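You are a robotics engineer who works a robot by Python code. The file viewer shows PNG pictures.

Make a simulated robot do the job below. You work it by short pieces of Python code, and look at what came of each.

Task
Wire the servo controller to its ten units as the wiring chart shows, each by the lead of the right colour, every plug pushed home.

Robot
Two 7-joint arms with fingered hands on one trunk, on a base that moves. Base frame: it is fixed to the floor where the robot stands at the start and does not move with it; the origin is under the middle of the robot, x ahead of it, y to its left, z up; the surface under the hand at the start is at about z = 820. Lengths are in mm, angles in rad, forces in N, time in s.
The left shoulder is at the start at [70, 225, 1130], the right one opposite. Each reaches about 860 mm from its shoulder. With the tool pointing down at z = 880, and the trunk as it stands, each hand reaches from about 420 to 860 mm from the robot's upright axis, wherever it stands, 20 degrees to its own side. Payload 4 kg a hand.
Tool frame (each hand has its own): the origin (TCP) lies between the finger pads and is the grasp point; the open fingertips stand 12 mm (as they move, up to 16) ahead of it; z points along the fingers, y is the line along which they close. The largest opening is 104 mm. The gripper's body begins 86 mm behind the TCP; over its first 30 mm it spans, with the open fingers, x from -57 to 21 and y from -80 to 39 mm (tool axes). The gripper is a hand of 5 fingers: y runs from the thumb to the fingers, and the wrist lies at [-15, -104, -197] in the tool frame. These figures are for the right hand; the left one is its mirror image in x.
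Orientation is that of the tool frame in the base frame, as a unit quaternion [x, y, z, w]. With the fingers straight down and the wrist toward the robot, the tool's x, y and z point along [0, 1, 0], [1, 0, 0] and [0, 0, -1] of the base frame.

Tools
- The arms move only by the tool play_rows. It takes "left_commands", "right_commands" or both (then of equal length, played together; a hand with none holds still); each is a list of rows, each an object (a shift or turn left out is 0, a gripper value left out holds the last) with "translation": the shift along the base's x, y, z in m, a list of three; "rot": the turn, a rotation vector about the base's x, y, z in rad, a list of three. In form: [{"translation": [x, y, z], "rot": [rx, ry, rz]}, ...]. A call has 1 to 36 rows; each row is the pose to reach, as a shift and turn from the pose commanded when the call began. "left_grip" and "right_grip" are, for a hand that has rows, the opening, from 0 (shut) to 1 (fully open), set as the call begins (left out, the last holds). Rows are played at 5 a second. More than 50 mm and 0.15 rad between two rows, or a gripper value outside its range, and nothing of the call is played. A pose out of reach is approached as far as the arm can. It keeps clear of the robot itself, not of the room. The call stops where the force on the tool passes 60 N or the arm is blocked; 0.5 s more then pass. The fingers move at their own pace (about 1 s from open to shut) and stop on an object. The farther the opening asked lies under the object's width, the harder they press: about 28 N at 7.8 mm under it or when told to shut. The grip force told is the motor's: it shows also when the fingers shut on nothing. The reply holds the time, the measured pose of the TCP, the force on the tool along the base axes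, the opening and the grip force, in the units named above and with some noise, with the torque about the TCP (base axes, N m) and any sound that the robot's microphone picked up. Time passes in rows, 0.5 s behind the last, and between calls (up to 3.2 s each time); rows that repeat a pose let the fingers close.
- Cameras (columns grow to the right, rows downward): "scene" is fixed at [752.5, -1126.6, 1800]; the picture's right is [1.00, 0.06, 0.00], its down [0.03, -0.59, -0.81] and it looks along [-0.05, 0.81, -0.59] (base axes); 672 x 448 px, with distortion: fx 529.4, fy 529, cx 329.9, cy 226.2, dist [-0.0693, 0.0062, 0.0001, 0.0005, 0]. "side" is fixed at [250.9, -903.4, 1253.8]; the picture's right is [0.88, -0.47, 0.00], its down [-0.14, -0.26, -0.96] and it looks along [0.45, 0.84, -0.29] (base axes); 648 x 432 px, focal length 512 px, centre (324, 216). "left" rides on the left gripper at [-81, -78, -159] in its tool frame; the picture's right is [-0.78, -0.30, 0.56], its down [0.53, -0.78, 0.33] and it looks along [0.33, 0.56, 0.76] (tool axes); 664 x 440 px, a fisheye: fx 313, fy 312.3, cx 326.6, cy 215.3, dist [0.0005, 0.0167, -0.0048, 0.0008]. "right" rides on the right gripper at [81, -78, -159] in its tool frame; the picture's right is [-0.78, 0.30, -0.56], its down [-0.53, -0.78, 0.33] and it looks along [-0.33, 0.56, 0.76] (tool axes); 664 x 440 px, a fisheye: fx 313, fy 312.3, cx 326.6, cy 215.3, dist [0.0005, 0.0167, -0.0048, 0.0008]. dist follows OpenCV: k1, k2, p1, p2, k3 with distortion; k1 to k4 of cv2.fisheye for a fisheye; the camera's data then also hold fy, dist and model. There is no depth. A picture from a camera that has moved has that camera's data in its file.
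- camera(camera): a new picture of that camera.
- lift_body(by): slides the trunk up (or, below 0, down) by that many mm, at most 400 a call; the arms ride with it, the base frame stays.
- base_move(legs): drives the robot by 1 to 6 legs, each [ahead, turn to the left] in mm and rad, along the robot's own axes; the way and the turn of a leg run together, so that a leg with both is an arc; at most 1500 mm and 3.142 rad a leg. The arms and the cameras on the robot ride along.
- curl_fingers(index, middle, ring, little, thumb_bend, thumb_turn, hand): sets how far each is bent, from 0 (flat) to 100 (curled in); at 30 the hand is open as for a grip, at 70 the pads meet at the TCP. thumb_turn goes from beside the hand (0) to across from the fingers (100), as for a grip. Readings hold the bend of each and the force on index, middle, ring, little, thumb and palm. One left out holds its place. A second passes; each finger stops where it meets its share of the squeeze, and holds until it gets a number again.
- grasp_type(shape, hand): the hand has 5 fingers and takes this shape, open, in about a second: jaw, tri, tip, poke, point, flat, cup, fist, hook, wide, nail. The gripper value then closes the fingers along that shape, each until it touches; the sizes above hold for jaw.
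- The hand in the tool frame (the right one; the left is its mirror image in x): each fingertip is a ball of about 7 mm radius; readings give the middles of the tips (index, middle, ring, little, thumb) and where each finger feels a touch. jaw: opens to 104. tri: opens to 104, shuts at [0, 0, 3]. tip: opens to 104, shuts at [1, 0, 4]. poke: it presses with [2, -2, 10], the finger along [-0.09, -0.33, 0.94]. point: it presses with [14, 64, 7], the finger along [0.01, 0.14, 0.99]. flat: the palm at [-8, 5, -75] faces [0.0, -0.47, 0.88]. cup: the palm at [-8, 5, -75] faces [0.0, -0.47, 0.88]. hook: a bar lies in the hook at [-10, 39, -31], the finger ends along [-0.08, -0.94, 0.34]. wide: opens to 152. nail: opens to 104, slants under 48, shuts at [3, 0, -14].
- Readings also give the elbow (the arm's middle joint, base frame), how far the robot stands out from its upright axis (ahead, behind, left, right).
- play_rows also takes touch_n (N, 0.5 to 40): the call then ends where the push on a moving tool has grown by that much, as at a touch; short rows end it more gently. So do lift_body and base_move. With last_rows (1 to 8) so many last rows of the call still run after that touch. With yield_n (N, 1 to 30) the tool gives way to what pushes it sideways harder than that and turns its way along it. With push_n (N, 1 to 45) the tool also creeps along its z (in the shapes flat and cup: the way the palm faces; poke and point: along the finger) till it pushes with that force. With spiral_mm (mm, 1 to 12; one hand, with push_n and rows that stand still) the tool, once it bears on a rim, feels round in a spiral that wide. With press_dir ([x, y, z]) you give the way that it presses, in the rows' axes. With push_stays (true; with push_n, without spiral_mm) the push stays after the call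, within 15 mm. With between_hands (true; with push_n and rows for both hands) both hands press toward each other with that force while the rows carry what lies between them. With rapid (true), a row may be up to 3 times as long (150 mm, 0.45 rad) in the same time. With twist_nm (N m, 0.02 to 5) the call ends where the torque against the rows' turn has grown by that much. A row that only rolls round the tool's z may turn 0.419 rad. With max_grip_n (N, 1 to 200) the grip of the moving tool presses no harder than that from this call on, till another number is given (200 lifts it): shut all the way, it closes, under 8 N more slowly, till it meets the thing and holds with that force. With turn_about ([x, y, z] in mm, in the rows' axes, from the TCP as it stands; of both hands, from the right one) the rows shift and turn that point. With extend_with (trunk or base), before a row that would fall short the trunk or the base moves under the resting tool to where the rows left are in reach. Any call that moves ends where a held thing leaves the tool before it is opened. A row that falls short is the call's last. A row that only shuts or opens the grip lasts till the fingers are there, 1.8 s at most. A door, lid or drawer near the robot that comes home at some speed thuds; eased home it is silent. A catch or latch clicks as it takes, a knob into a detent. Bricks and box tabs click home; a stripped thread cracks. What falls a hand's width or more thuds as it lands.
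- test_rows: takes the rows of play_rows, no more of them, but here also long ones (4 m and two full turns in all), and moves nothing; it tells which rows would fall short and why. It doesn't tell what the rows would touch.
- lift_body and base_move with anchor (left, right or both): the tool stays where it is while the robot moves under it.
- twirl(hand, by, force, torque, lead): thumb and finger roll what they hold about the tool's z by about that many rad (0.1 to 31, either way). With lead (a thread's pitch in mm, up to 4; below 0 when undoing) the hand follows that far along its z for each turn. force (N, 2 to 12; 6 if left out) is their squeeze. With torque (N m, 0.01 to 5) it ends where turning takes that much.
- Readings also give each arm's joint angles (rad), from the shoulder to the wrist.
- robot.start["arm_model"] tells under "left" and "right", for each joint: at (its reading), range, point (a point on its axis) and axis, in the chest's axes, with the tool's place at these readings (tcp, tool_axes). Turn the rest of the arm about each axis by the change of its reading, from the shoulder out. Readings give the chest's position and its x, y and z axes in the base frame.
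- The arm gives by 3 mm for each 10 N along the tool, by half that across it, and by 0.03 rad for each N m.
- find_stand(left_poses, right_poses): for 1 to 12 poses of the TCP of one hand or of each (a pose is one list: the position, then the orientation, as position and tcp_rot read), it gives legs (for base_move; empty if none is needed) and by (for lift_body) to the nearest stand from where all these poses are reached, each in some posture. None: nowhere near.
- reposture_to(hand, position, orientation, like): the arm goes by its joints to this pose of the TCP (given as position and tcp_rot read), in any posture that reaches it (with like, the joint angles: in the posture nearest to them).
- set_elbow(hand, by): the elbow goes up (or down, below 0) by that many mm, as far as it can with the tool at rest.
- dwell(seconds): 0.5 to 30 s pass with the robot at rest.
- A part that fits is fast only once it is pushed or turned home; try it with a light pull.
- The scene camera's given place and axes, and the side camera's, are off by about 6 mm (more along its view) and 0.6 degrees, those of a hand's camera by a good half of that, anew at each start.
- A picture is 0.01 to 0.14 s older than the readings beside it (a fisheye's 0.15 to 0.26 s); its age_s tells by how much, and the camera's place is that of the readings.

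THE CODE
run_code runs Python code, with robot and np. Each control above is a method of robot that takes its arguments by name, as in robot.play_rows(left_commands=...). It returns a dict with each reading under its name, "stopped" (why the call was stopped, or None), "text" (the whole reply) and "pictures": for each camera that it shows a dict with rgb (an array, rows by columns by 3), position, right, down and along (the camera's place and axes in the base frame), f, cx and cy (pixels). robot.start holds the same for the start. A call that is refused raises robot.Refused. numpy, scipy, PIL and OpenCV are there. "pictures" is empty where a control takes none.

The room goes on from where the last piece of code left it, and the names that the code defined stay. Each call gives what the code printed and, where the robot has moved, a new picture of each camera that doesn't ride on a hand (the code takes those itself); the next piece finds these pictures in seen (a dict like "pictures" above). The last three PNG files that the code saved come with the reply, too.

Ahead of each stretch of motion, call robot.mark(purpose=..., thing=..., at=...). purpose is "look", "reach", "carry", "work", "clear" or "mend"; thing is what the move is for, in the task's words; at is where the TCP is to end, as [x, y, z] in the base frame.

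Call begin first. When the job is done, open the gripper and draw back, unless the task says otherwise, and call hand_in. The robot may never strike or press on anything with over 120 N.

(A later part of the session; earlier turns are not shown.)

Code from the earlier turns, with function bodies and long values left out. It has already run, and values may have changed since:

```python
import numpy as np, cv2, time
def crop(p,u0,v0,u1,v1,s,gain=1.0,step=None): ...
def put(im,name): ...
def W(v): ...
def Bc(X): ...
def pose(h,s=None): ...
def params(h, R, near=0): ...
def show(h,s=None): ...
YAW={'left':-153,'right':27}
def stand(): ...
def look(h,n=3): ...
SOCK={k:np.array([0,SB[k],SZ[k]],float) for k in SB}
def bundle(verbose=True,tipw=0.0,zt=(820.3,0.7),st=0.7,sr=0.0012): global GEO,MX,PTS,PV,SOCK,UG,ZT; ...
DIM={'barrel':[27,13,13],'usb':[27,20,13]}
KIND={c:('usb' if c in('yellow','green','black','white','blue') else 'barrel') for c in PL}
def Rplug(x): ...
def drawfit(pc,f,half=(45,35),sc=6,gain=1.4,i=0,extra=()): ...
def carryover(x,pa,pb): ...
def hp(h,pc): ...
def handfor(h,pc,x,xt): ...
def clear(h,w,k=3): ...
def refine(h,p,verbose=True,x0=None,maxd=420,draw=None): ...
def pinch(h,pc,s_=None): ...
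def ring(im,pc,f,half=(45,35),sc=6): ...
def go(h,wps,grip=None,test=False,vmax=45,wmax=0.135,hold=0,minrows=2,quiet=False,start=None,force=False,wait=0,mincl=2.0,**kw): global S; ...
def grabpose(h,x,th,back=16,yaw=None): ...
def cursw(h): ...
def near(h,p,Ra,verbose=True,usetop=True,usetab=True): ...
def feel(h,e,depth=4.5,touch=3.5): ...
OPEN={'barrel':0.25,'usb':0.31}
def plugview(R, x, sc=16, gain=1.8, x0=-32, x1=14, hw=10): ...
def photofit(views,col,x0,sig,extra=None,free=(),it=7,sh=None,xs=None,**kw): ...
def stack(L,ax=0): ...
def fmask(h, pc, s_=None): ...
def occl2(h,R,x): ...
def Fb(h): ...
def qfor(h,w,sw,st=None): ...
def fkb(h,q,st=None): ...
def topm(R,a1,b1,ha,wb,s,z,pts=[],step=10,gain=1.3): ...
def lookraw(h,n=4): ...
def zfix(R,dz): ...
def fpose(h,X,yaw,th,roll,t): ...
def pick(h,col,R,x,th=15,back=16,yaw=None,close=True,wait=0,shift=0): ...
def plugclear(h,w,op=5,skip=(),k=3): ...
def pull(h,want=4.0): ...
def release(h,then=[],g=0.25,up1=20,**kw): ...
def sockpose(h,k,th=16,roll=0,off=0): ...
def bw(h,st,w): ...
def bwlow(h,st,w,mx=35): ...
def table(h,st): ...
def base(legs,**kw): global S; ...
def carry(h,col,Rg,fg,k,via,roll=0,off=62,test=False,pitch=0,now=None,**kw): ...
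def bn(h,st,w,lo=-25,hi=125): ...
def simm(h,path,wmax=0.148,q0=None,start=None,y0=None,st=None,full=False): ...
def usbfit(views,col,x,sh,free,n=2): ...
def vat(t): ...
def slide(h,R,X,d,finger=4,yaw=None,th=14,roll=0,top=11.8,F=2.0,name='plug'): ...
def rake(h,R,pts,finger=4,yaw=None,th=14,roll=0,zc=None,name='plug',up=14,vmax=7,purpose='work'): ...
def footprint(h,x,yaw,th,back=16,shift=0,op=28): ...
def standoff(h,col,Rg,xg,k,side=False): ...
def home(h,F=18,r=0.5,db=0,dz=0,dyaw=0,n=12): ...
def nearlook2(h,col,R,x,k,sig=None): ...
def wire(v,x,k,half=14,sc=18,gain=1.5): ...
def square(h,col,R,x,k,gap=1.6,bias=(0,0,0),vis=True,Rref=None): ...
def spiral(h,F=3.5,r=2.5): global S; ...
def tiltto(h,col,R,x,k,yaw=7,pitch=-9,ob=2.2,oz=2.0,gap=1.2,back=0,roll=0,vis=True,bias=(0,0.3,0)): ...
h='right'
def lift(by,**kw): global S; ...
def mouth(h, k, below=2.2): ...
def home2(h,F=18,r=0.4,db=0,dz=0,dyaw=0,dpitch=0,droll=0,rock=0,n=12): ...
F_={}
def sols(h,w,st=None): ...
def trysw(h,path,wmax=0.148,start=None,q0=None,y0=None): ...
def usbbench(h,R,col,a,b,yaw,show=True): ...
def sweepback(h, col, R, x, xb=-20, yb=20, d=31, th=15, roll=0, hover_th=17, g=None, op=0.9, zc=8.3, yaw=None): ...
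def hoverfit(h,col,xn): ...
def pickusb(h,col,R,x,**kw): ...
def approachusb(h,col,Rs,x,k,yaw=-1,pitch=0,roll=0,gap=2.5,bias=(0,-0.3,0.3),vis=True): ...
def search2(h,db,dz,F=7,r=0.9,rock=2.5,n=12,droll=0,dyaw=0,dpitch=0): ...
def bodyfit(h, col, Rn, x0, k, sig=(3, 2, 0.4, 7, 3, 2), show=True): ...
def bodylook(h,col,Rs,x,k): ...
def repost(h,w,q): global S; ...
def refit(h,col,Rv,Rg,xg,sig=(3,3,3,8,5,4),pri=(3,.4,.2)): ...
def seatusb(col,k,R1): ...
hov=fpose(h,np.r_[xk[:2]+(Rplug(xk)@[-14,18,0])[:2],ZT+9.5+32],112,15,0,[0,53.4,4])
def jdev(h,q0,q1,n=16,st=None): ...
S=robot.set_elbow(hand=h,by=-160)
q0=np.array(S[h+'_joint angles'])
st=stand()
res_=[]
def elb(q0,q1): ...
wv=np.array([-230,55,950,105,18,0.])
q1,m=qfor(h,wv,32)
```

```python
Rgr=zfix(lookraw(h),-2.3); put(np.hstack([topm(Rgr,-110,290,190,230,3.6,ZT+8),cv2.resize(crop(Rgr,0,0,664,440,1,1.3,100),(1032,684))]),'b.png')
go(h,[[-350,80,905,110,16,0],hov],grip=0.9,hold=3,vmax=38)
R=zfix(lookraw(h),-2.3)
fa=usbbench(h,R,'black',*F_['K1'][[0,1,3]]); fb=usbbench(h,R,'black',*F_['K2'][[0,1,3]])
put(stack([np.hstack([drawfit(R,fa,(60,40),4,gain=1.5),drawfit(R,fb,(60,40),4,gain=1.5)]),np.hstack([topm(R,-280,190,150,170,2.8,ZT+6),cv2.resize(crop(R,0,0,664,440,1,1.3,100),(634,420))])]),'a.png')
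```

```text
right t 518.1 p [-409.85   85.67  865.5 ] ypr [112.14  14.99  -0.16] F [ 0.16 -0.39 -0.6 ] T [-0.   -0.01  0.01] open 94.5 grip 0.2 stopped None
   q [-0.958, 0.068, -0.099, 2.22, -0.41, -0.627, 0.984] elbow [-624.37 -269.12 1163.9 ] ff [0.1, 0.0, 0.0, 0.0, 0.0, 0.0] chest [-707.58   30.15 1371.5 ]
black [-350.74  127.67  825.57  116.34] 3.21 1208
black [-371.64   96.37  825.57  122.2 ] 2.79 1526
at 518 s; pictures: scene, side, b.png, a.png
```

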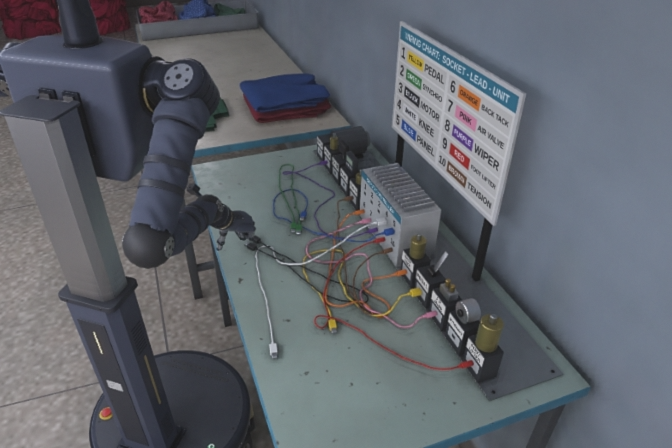

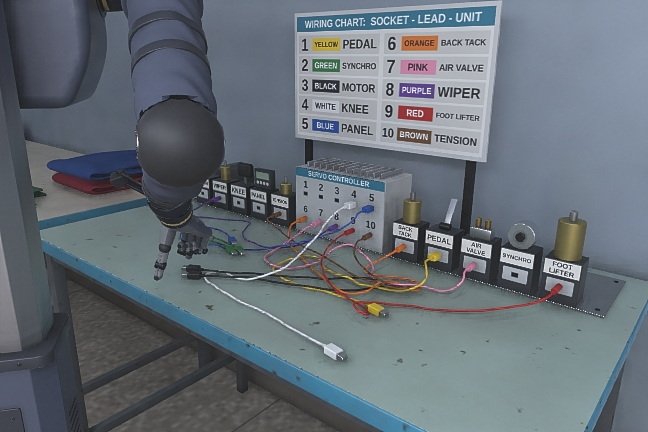

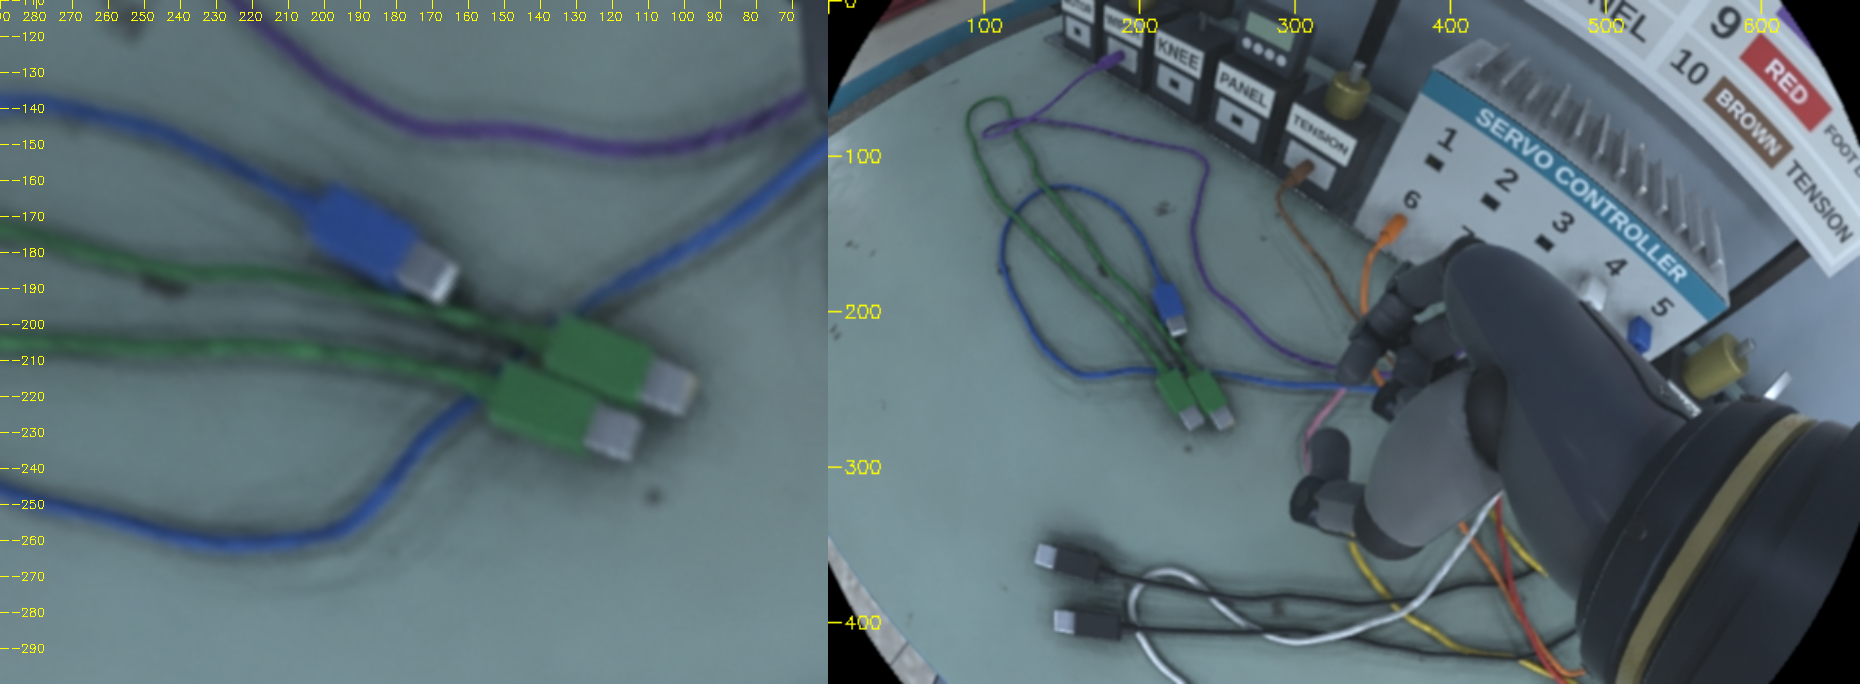

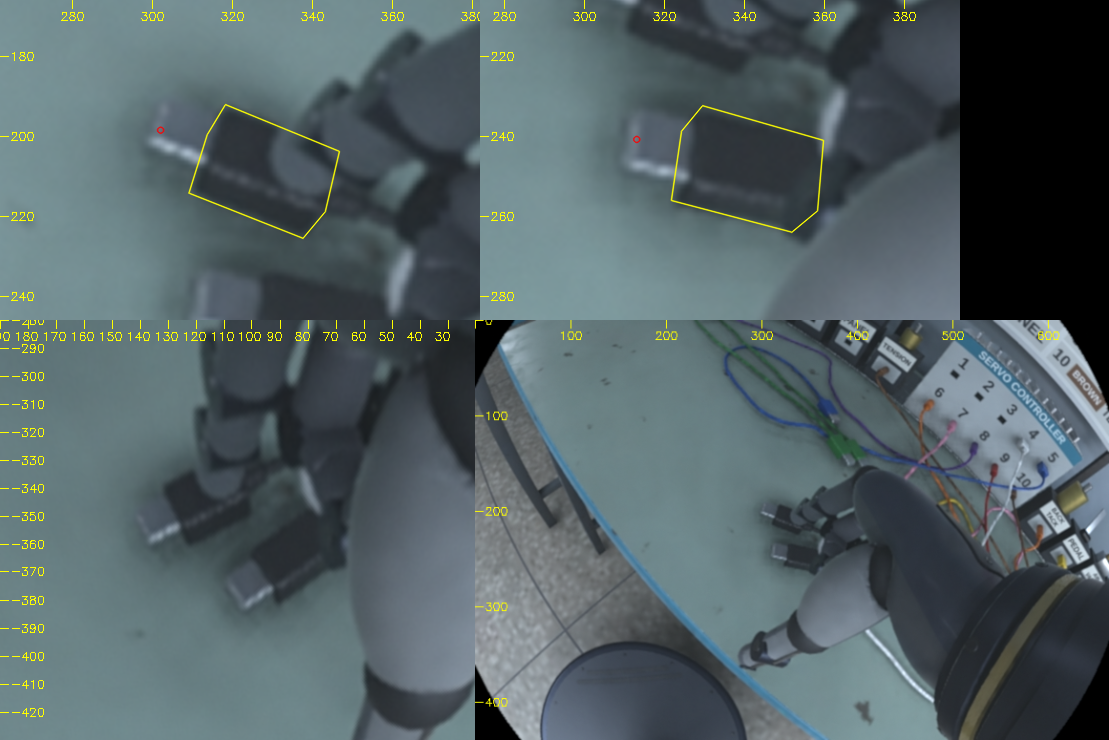

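```python
xK2=fb['x'].copy()
def sweepback(h,col,R,x,xb=-20,yb=20,d=31,th=15,roll=0,hover_th=17,g=None,op=0.9,zc=8.3,yaw=None,dyaw=0,fw=0):
    Rp=Rplug(x); g0=x[:3]+Rp@[xb,yb,0]; g0[2]=ZT+zc; t=[0,op*52+7.2,4.2]; kind=KIND[col]; yaw=x[3] if yaw is None else yaw
    wa=fpose(h,g0,yaw,th,roll,t); dv=Rp@[fw,-d,0]
    robot.mark(purpose='work',thing='push the %s plug clear of its neighbour'%col,at=W(wa[:3]+dv).tolist())
    go(h,[wa+[0,0,20,0,0,0],wa+[0,0,12,0,0,0],wa],start=hp(h,R),vmax=9,touch_n=3,quiet=True,grip=op)
    print('tip',S[h+'_fingertips'][0],pose(h)[0],wa)
    if S['stopped']: show(h); print(S.get(h+'_touch')); raise RuntimeError('touched on the way down')
    p,Rt=pose(h); e=params(h,Rt,YAW[h]); go(h,[np.r_[p+dv,e]],vmax=9,quiet=True); show(h)
    xn=np.array(x,float); c=x[:3]+Rp@[xb,yb-d-7.3-DIM[kind][1]/2,0]; xn[3]+=dyaw; xn[:3]=c-Rplug(xn)@[xb,0,0]; w=grabpose(h,xn,hover_th,17); p=pose(h)[0]
    robot.mark(purpose='reach',thing=col+' plug',at=W(w[:3]).tolist())
    go(h,[np.r_[p+[0,0,13],e],w+[0,0,30,0,0,0]],grip=g or OPEN[kind],hold=3,vmax=16)
    return hoverfit(h,col,xn)
R,f=sweepback(h,'black',R,fa['x'],xb=-13,yb=17.3,d=37,roll=3,hover_th=20,yaw=113,dyaw=-18,g=0.27)
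```

```text
tip [-0.7, 53.7, 3.8] [-409.29   85.98  833.3 ] [-409.5    86.35  834.55  113.     15.      3.  ]
right t 521.6 p [-376.04  101.85  834.4 ] ypr [113.07  15.04   2.98] F [-0.35 -0.07  0.1 ] T [ 0.01 -0.02  0.02] open 94.5 grip 0.1 stopped None
   q [-0.782, 0.271, -0.148, 2.108, -0.302, -0.742, 1.105] elbow [-542.96 -265.43 1126.8 ] ff [0.1, 0.0, 0.1, 0.0, 0.0, 0.1] chest [-707.75   31.31 1369.6 ]
right t 523.8 p [-312.76  130.41  844.9 ] ypr [98.72 19.89  0.28] F [-1.02 -0.11  0.1 ] T [-0.02 -0.    0.01] open 28.5 grip 0.0 stopped None
   q [-0.654, 0.223, -0.093, 2.056, -0.365, -0.799, 1.323] elbow [-536.09 -236.95 1101.7 ] ff [0.1, 0.1, 0.0, 0.0, 0.1, 0.1] chest [-707.81   31.66 1370.2 ]
black [-317.27  141.57  825.57  104.27] 0.55 34
black [-317.39  141.49  825.57  104.7 ] 1.79 1698
black [-315.89  141.98  825.57  102.5 ] 2.13 1729
at 524 s; pictures: scene, side, a.png
```

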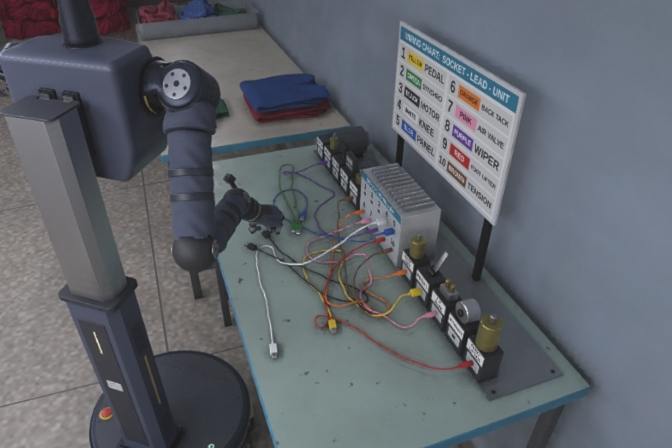

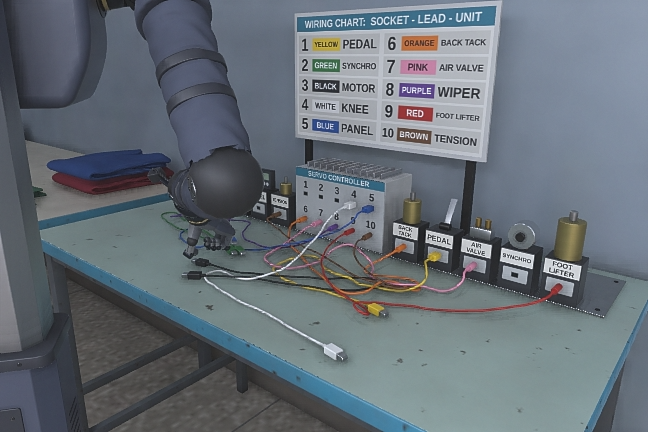

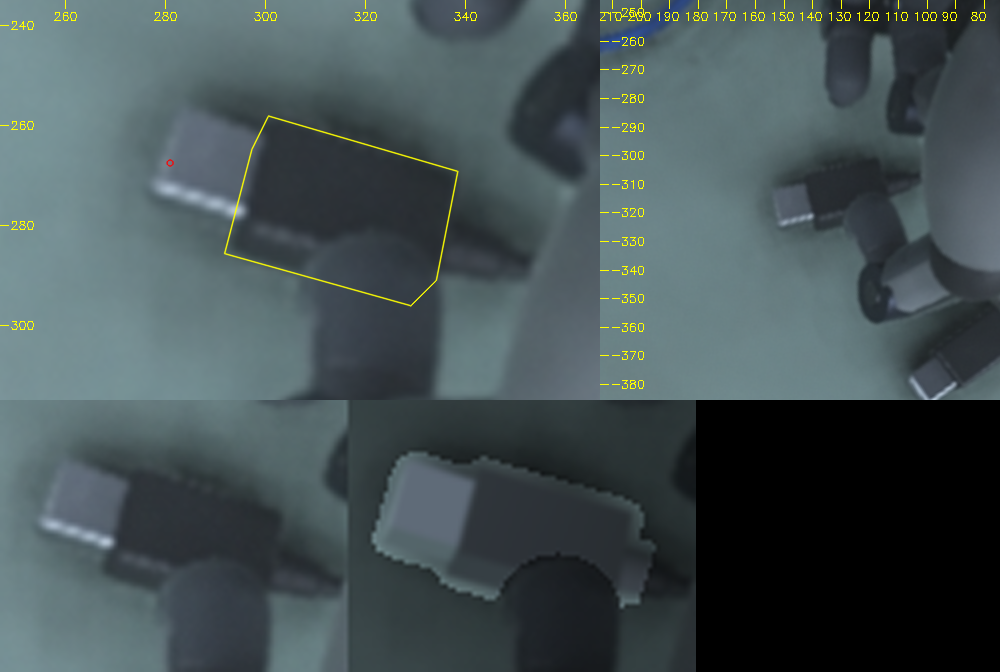

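```python
def pickusb(h,col,R,x,**kw):
    Rg,fg=pick(h,col,R,x,**kw); x0=np.array(x,float); pp=pinch(h,Rg); c=[]
    xs=np.r_[0,0,x0[2],params(h,pose(h)[1],x0[3])[0],0,0]; xs[:2]=(pp-Rplug(xs)@[(Rplug(xs).T@(pp-x0[:3]))[0],1.2,0])[:2]
    for y in (fg['x'],xs):
        for _ in range(3): ff=photofit([(Rg,fmask(h,Rg))],col,y,[3,3,.01,10,.01,.01],xmin=-32); y=ff['x']
        c.append(ff); print('photo',y,round(ff['rms'],2),'pinch in plug',Rplug(y).T@(pp-y[:3]))
    fg=min(c,key=lambda q:q['rms'])
    put(stack([ring(drawfit(Rg,fg,(50,40),6,gain=1.6),Rg,fg,(50,40),6),fg['V'][0].pic(4,1.6)]),'a.png'); return Rg,fg
Rg,fg=pickusb(h,'black',R,f['x'],th=22,back=18,shift=-0.5)
sk=SOCK['3']
w=handfor(h,Rg,fg['x'],[sk[0]-58,sk[1],sk[2],0,0,0]); print(w,clear(h,w+[57,0,0,0,0,0]),plugclear(h,w+[57,0,0,0,0,0],10),YAW)
w0=np.r_[pose(h)[0]+[0,0,14],params(h,pose(h)[1],YAW[h])]
for via in ([[-280,110,915,85,22,8],[-190,45,965,40,24,15],[-120,5,945,8,22,8]],):
    o,Pm=trysw(h,[w0]+via+[w],wmax=0.14)
sols(h,w)
```

```text
grab [-311.85  127.07  814.1   104.7    22.      0.  ] [(261.1, 'idxPIP', 'ctrl'), (261.6, 'litMCP', 'ctrl')]
   >> stopped in row 9 (right hand): the force on the tool changed by as much as was asked; the commanded pose now lies on the row's line, as far along as the tool got
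   at [-310.52  127.5   814.1 ] tips [1.6, 20.2, -13.1] [1.6, -21.7, -13.8] [None, None, None, None, [-1.8, -23.7, -6.7]]
right t 529.3 p [-310.45  127.15  814.4 ] ypr [104.39  22.02  -0.05] F [ 1.25 -0.64  3.2 ] T [-0.03 -0.04 -0.01] open 10.3 grip 27.9 stopped None
   q [-0.641, 0.291, -0.098, 1.932, -0.302, -0.625, 1.309] elbow [-515.79 -243.39 1104.2 ] ff [25.2, 0.1, 0.0, 0.0, 24.6, 0.0] chest [-707.8    31.44 1370.1 ]
   tips [3.0, 11.2, -13.0] [3.4, -14.8, -15.5] [[-1.6, 7.1, -8.4], None, None, None, [0.6, -10.6, -9.6]]
held [-314.33  144.37  825.57  104.25    0.     -0.  ] 0.21 20 dz -3.1 pinch in plug [-18.57   1.02   2.  ]
photo [-314.46  144.24  825.57  103.42    0.     -0.  ] 1.32 pinch in plug [-18.48   0.59   2.  ]
photo [-314.47  144.24  825.57  103.45    0.      0.  ] 1.33 pinch in plug [-18.49   0.59   2.  ]
[-79.24  -4.88 916.22   0.91  22.05   0.11] [(11.9, 'thIP', 'ctrl'), (13.1, 'tipT', 'ctrl'), (17.1, 'idxPIP', 'ctrl')] [(3.2, 'iDIP', '4'), (9.8, 'iPIP', '4'), (19.3, 'mid', '4')] {'left': np.float64(81.36347999443228), 'right': np.float64(104.43067880589241)}
17 [0.47 0.47 2.15 0.15 2.24 0.2  0.93] err 0 end [ 0.01  0.14  0.39  1.73 -0.62 -1.79  2.08] clr (68.9, 'thIP', 'ctrl') dq 0.17 every row is in reach
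  sw -120 [ 1.44 -0.2   2.36  1.73 -2.36 -0.22  1.94] 0.2 1313
  sw -40 [ 0.42 -0.34  1.03  1.73 -1.16 -1.26  1.66] 0.06 1085
  sw -20 [ 0.21 -0.18  0.75  1.73 -0.97 -1.5   1.79] 0.22 1053
  sw 0 [ 0.06  0.03  0.5   1.73 -0.74 -1.71  1.97] 0.3 1042
  sw 20 [-0.04  0.27  0.28  1.73 -0.48 -1.86  2.2 ] 0.14 1053
  sw 40 [-0.08  0.53  0.06  1.73 -0.17 -1.95  2.48] 0.06 1085
  sw 60 [-0.06  0.78 -0.19  1.73  0.16 -1.95  2.77] 0.06 1133
  sw 120 [ 1.23  1.18 -2.07  1.73  0.97 -1.5  -2.83] 0.17 1313
at 529 s; pictures: scene, side, a.png
```

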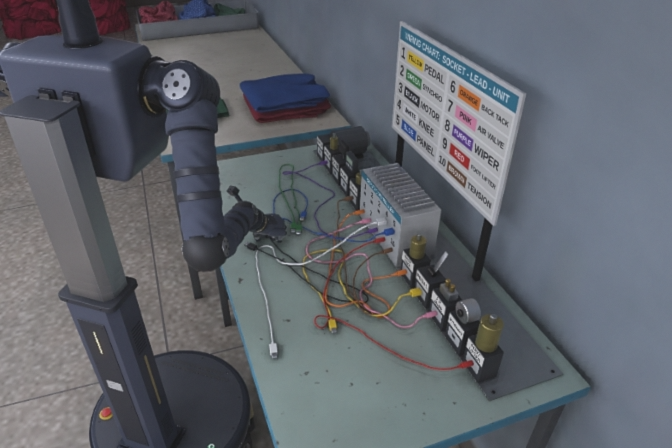

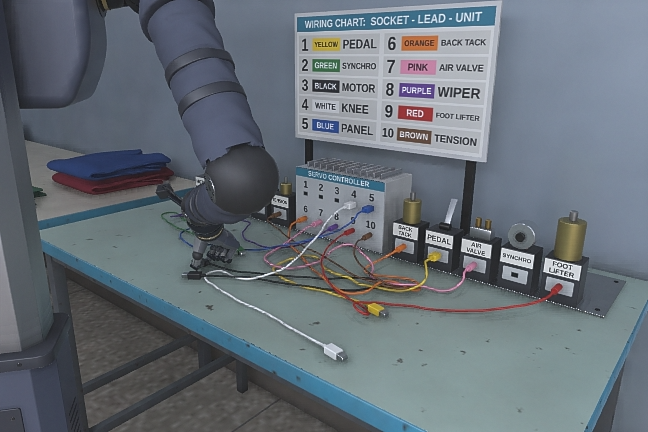

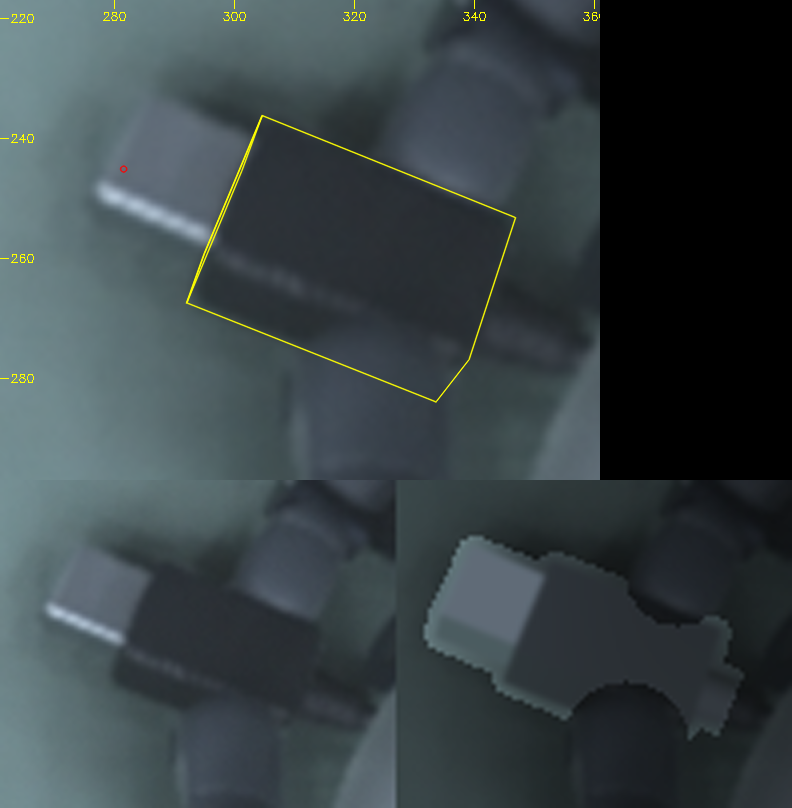

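```python
def standoff(h,col,Rg,xg,k,side=False):
    P=look(h,4); R=refine(h,P); R['S']=P['S']; f=refit(h,col,R,Rg,xg); print('sock',SOCK[k],'tips',S[h+'_fingertips'][0],S[h+'_fingertips'][4],S.get(h+'_touch'))
    put(stack([np.hstack([drawfit(R,f,(48,34),5,gain=1.8),cv2.resize(crop(R,0,0,664,440,1,1.3,100),(513,340))]),f['V'][0].pic(5,1.8)]),'b.png'); return R,f
via=[[-280,110,910,85,22,8],[-190,45,955,40,24,15],[-120,8,942,8,22,8]]
Rs,fs=carry(h,'black',Rg,fg,'3',via,roll=0,off=58,wmax=0.14)
```

```text
18 every row is in reach [-79.24  -4.88 916.22   0.91  22.05   0.11] home [(11.9, 'thIP', 'ctrl'), (13.1, 'tipT', 'ctrl'), (17.1, 'idxPIP', 'ctrl')]
right t 533.2 p [-79.35  -4.59 914.2 ] ypr [ 1.12 21.94  0.03] F [ 0.5   0.66 -0.7 ] T [ 0.01 -0.01  0.  ] open 10.2 grip 27.7 stopped None
   q [-0.037, 0.255, 0.29, 1.73, -0.49, -1.85, 2.185] elbow [-409.01  -94.14 1053.9 ] ff [24.7, 0.0, 0.1, 0.0, 24.8, 0.1] chest [-707.52   31.32 1370.3 ]
swivel 20
refine n 122 ['1', '2', '3', 'BACK', 'ctrl'] [ 2.58  0.32 -0.29] [-0.01 -0.03 -0.04] sd [0.23 0.25 0.33] med 0.18 bias [ 0.37 -0.08]
rigid [-61.15  -3.75 926.55   0.18  -0.13   0.01] 
photo [-61.33  -4.52 924.87  -1.17  -3.05   1.68] sd [0.04 0.08 0.17 0.19 0.33 0.36] 1.45 pinch in plug [-17.96   0.78   2.11] was [-18.48   0.59   2.  ]
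sock [ -5.17  -3.74 928.63] tips [3.0, 11.2, -13.0] [3.9, -14.3, -14.0] [[-0.6, 6.8, -8.0], None, None, None, [0.1, -10.5, -9.0]]
at 533 s; pictures: scene, side, a.png, b.png
```

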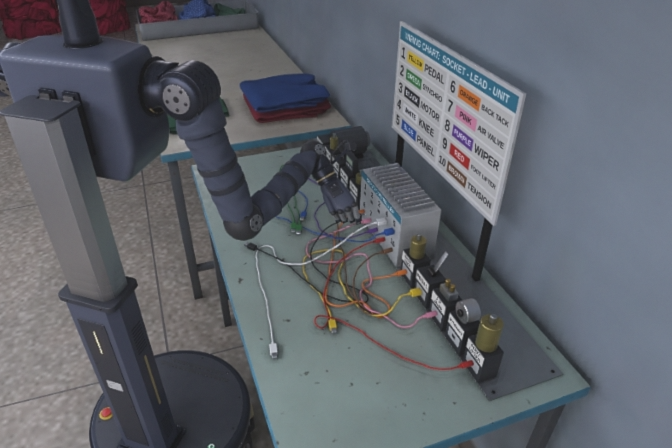

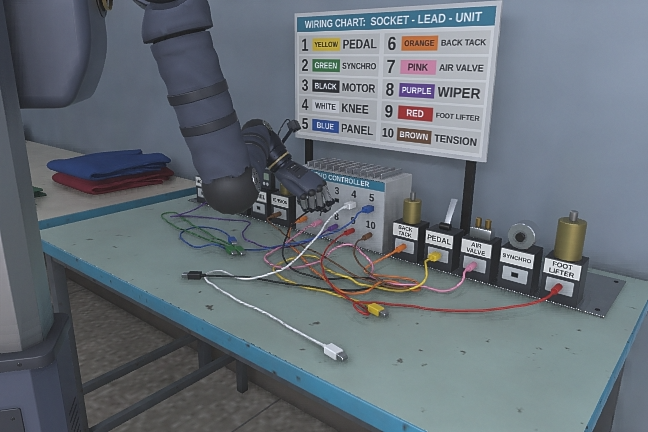

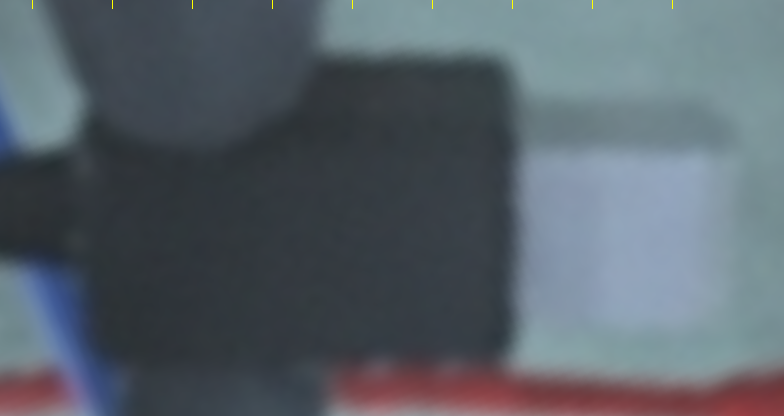

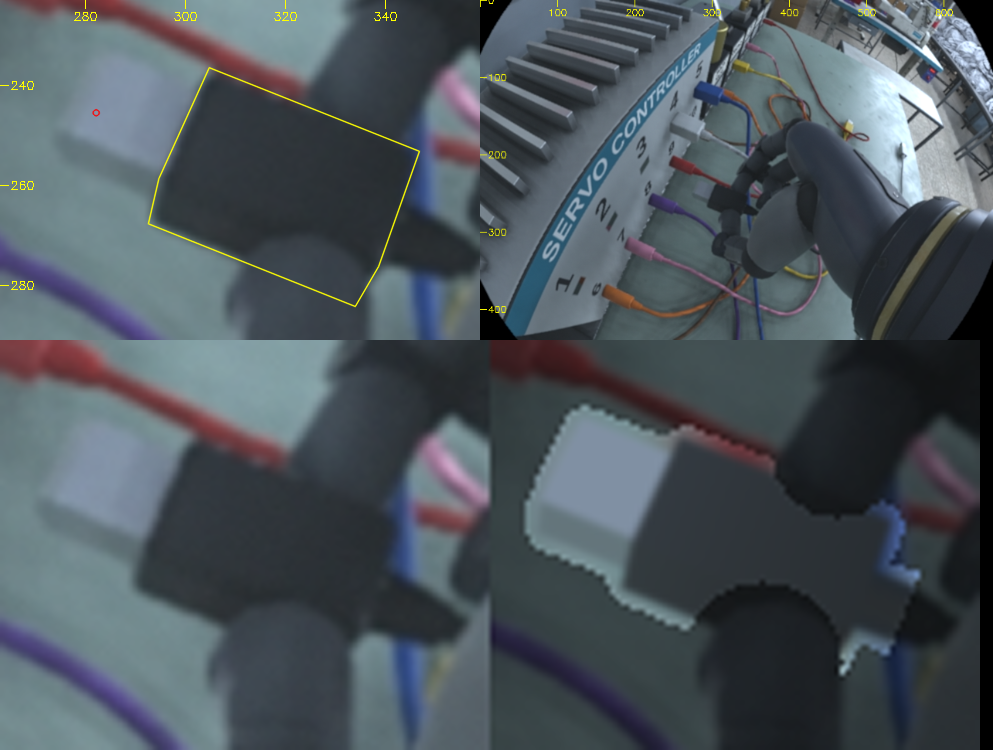

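```python
def refit2(h,col,Rv,Rg,xg,dp=0,pri=(3,.4,.2)):
    x0=carryover(xg,Rg,Rv); x0[4]+=dp; off=Rplug(xg).T@(pinch(h,Rg,Rg['S'])-xg[:3]); pp=pinch(h,Rv,Rv['S']); x=x0
    for _ in range(2):
        f=photofit([(Rv,occl2(h,Rv,x))],col,x0,(3,3,3,8,.01,.01),xs=x,xmin=-32,it=7,extra=lambda y:(Rplug(y).T@(pp-y[:3])-off)/pri); x=f['x']
    print('photo',x,round(f['rms'],2),'pinch in plug',Rplug(x).T@(pp-x[:3])); return f
fs=refit2(h,'black',Rs,Rg,fg['x'],dp=-0.7)
OFFP=Rplug(fs['x']).T@(pinch(h,Rs,Rs['S'])-fs['x'][:3])
Rn,fn,en=approachusb(h,'black',Rs,fs['x'],'3',yaw=-1,pitch=0.3,gap=3.3,bias=(0,-0.3,0.2))
```

```text
photo [-61.12  -4.25 925.58  -0.36  -0.83   0.01] 1.53 pinch in plug [-18.05   0.7    2.1 ]
to [-36.39  -4.33 916.99   0.45  23.05   0.09] home clearance [(10.7, 'thIP', 'ctrl'), (12.1, 'tipT', 'ctrl')] [(3.9, 'iDIP', '4'), (10.6, 'iPIP', '4')]
{}
right t 534.9 p [-38.58  -4.5  920.  ] ypr [ 0.62 22.81 -0.29] F [ 0.09  0.72 -0.7 ] T [-0.01  0.02 -0.02] open 10.1 grip 28.4 stopped None
   q [0.056, 0.304, 0.307, 1.604, -0.487, -1.808, 2.171] elbow [-381.08  -80.79 1058.6 ] ff [24.7, 0.0, 0.1, 0.0, 24.7, 0.0] chest [-707.54   31.55 1370.3 ]
near [ 2.51  0.64 -0.96] [-0.09 -0.05  0.01] sd [0.24 0.11 0.13] {'c0l': 0.31, 'c0r': 0.01, 'c10l': 0.08, 'c10r': -0.19, 'c11l': 0.06, 'c11r': 0.01, 'c1l': 0.14, 'c1r': -0.23, 'c2l': 0.16, 'c2r': -0.11, 'c3l': 0.15, 'c3r': -0.23, 'c4l': 0.19, 'c4r': -0.18, 'c5l': 0.18, 'c5r': -0.32, 'c6l': 0.12, 'c6r': -0.26, 'c7l': 0.07, 'c7r': -0.22, 'c8l': 0.06, 'c8r': -0.1, 'c9l': 0.09, 'c9r': -0.08, 'ctf': 0.02} table 2 1.54
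rigid [-20.54  -3.67 931.2   -0.83   0.11  -0.38] [-3.37 -0.11  2.6 ] 
fit   [-20.73  -3.75 930.84  -1.33  -1.58  -0.11] 2.04 2157 tip-socket [-3.57 -0.29  1.88]
at 535 s; pictures: scene, side, b.png
```

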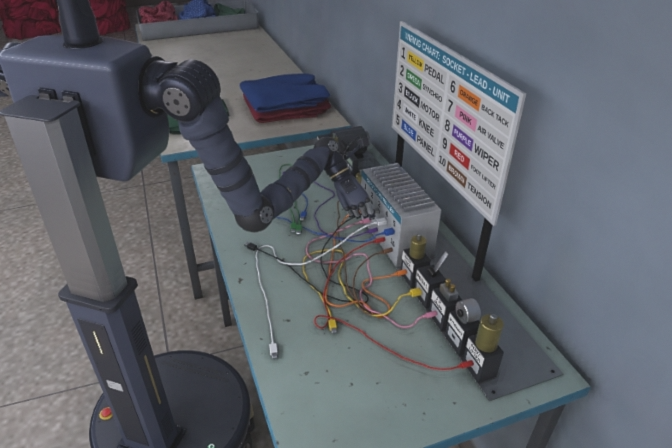

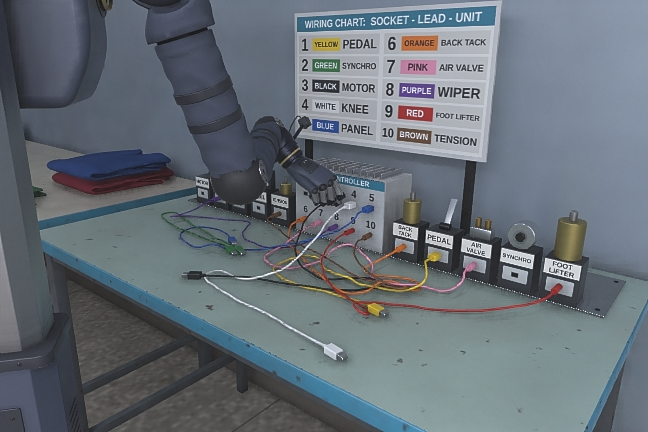

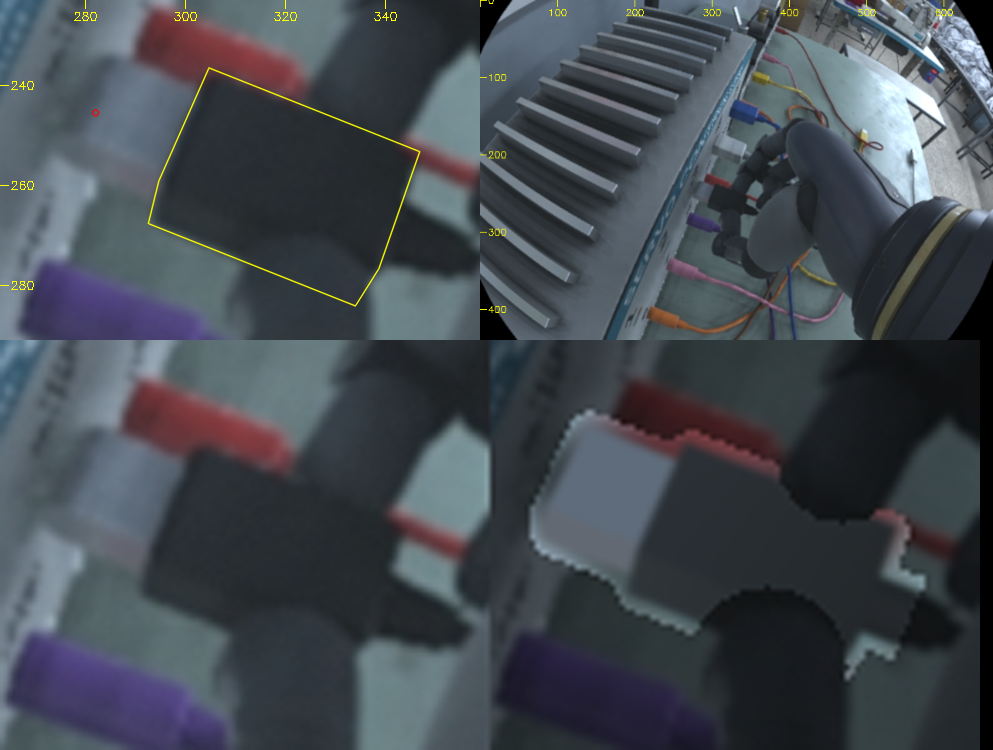

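```python
robot.mark(purpose='work',thing='black plug into socket 3',at=W(pose(h)[0]+[15,0,-2]).tolist())
e=np.array([-3.45,-0.18,2.35]); F0=Fb(h); feel(h,e-[0,-0.3,0.1],depth=4.5,touch=3.5); dF=Fb(h)-F0; print('dF',dF)
Rn2,f2,e2=bodylook(h,'black',Rs,fs['x'],'3'); mouth(h,'3')
```

```text
right t 537.1 p [-33.55  -4.68 916.6 ] ypr [ 0.62 22.81 -0.29] F [-1.16 -1.46  0.5 ] T [ 0.01  0.03 -0.01] open 9.8 grip 28.2 stopped stopped in row 8 (right hand): the force on the tool changed by as much as was asked; the commanded pose now lies on the row's line, as far along as the tool got
   q [0.07, 0.309, 0.309, 1.578, -0.487, -1.792, 2.173] elbow [-373.07  -76.25 1059.4 ] ff [25.1, 0.1, 0.0, 0.0, 24.5, 0.0] chest [-707.44   31.51 1370.3 ]
   tips [3.0, 11.2, -13.0] [2.2, -14.6, -13.5] [[-1.0, 6.8, -8.1], None, None, None, [0.1, -10.6, -8.9]]
   >> stopped in row 8 (right hand): the force on the tool changed by as much as was asked; the commanded pose now lies on the row's line, as far along as the tool got
dF [-0.98 -1.55  0.61]
rigid tip-socket [ 2.15  0.15 -0.22]
body [-15.25  -3.22 927.71   0.7   -0.04   0.8 ] sd [0.04 0.09 0.18 0.19 0.35 0.73] 1.45 tip-socket [ 1.91  0.67 -0.92] pinch in plug [-18.44   1.22   2.1 ]
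   F [-1.16 -1.46  0.5 ] mouth moment [-5. 55. 29.] (+b: socket wants nose down; +z: wants nose left)
at 537 s; pictures: scene, side, b.png
```

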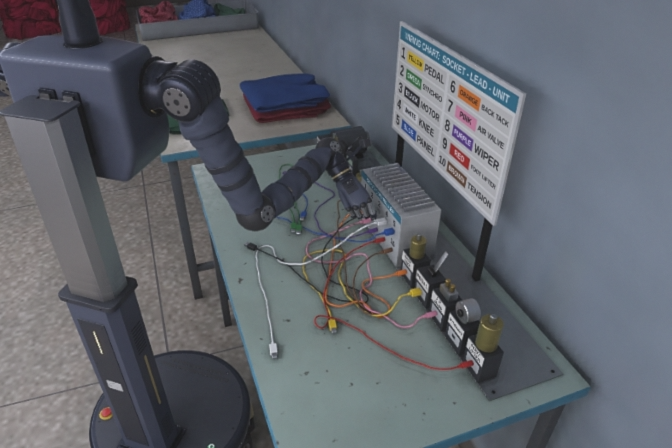

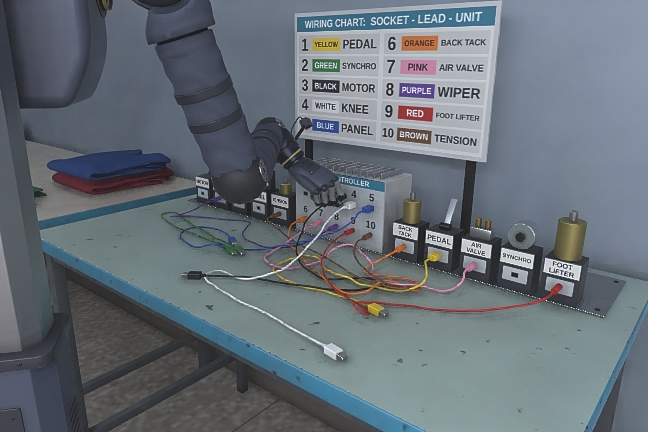

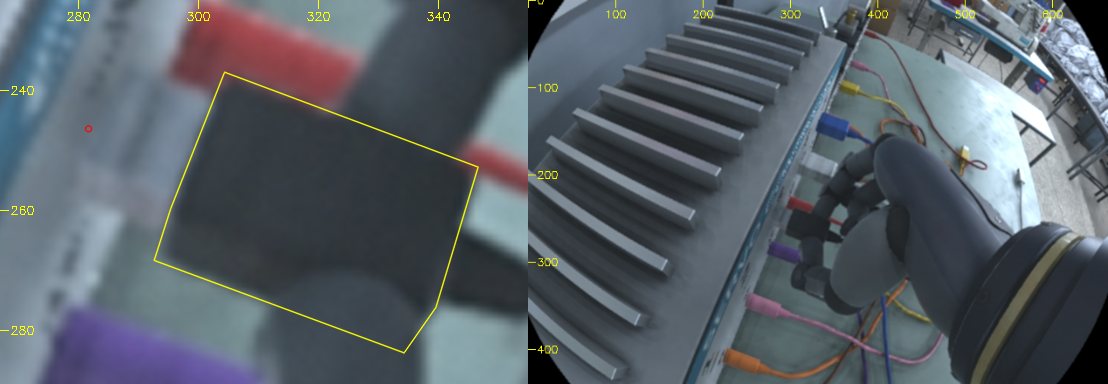

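```python
ok=home2(h,F=17,r=0.35,db=-0.6,dz=0.3,dyaw=-1.5,rock=2.0,n=14); print(ok); mouth(h,'3')
Rn3,f3,e3=bodylook(h,'black',Rs,fs['x'],'3')
if ok: pull(h,4.5)
```

```text
right t 540.1 p [-21.12  -6.37 916.4 ] ypr [-1.28 22.97 -0.3 ] F [-12.51  -0.56  -1.  ] T [-0.07 -0.14 -0.08] open 9.6 grip 27.4 stopped None
   q [0.119, 0.316, 0.323, 1.508, -0.497, -1.782, 2.183] elbow [-364.5   -66.53 1066.  ] ff [26.8, 0.0, 0.1, 0.1, 26.8, 0.0] chest [-711.21   31.59 1370.1 ]
   tips [3.2, 12.9, -12.4] [-0.3, -13.6, -14.3] [[0.1, 7.9, -9.0], None, None, None, [-3.1, -9.6, -11.5]]
False
   F [-13.85  -1.26   0.28] mouth moment [-85.   9. -67.] (+b: socket wants nose down; +z: wants nose left)
rigid tip-socket [13.58 -1.55 -0.12]
body [ -3.29  -3.68 928.1    1.78   2.18  -0.55] sd [0.05 0.07 0.11 0.35 0.4  0.59] 3.23 tip-socket [13.86  0.43 -0.06] pinch in plug [-20.    -0.01   2.21]
at 540 s; pictures: scene, side, b.png
```

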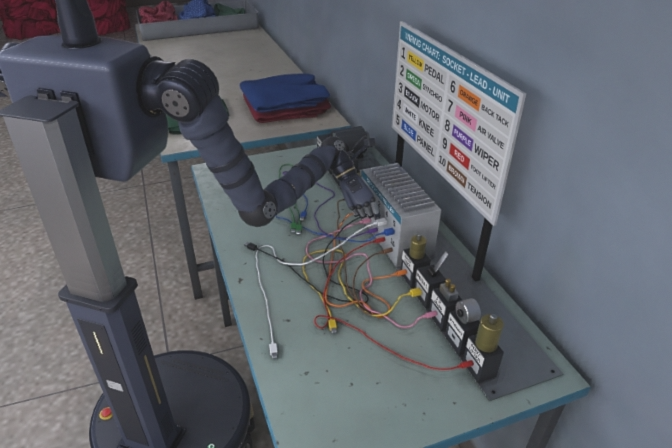

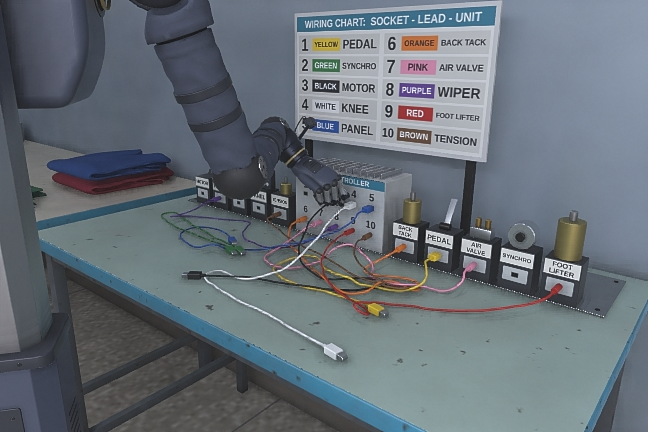

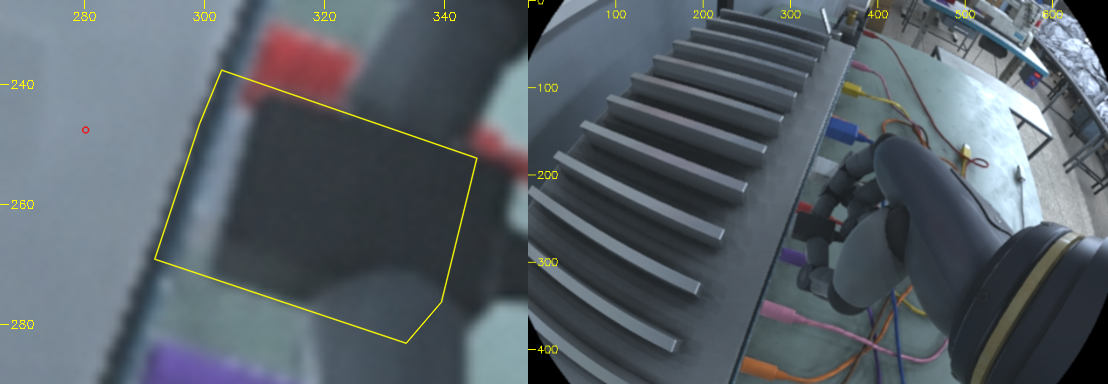

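```python
x0=carryover(fs['x'],Rs,Rn3); x0[0]-=4.8; x0[3]=2
f3,e3=bodyfit(h,'black',Rn3,x0,'3'); put(np.hstack([drawfit(Rn3,f3,(44,32),7,gain=2.6),plugview(Rn3,f3['x'],hw=14,gain=3.0)[0]]),'b.png')
print(S['right_touch'],S['right_finger forces'],Fb(h))
```

```text
body [ -7.74  -3.57 927.66   3.94   0.08  -2.76] sd [0.04 0.1  0.2  0.17 0.28 0.5 ] 1.28 tip-socket [ 9.4   0.99 -0.95] pinch in plug [-15.63   0.26   1.93]
[[0.1, 7.9, -9.0], None, None, None, [-3.1, -9.6, -11.5]] [26.8, 0.0, 0.1, 0.1, 26.8, 0.0] [-13.85  -1.26   0.28]
at 540 s; pictures: b.png
```

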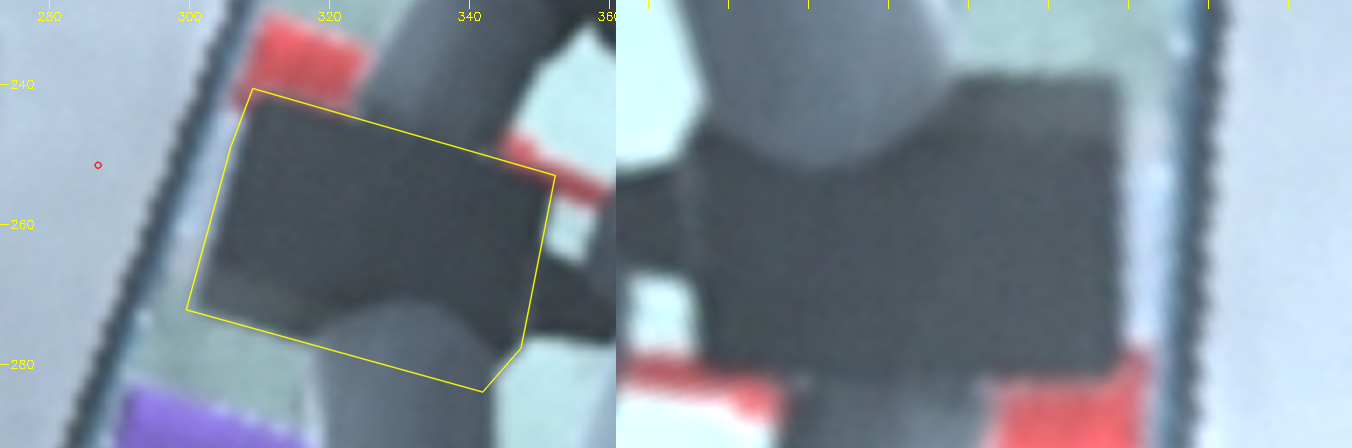

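```python
ok=home2(h,F=19,r=0.3,db=1.1,dz=0.2,dyaw=-2.0,rock=1.2,n=10); print(ok); mouth(h,'3')
P=look(h,3); Rn4=near(h,P,Rs,verbose=False); Rn4['S']=P['S']; put(crop(Rn4,270,215,380,295,8,2.2),'b.png')
if ok: pull(h,4.5)
```

```text
right t 542.4 p [-18.41  -3.83 917.2 ] ypr [-3.29 22.57 -0.17] F [-19.28   0.14   0.1 ] T [ 0.04 -0.15 -0.11] open 9.9 grip 28.1 stopped None
   q [0.148, 0.312, 0.328, 1.475, -0.508, -1.796, 2.197] elbow [-360.    -61.05 1064.  ] ff [27.7, 0.1, 0.0, 0.1, 27.7, 0.0] chest [-711.82   31.19 1370.  ]
   tips [3.2, 12.9, -12.4] [-1.1, -13.6, -16.3] [[-0.3, 7.4, -9.1], None, None, None, [-3.5, -9.3, -10.9]]
   >> heard: snap
True
   F [-18.07   0.35   0.12] mouth moment [  40.   63. -126.] (+b: socket wants nose down; +z: wants nose left)
right t 544.5 p [-22.05  -3.7  918.  ] ypr [-2.8  23.05 -0.12] F [ 5.8 -1.7  0.8] T [-0.05  0.06  0.04] open 9.4 grip 28.2 stopped None
   q [0.127, 0.3, 0.332, 1.513, -0.517, -1.799, 2.194] elbow [-365.62  -60.73 1064.5 ] ff [25.7, 0.0, 0.1, 0.0, 25.6, 0.0] chest [-706.22   30.55 1371.2 ]
   tips [3.0, 12.0, -13.3] [1.5, -13.9, -14.7] [[0.6, 7.6, -9.3], None, None, None, [-1.4, -8.7, -11.8]]
pull: force -18.1 -> 5.4 moved [-3.64  0.13  0.8 ]
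at 545 s; pictures: scene, side, b.png
```

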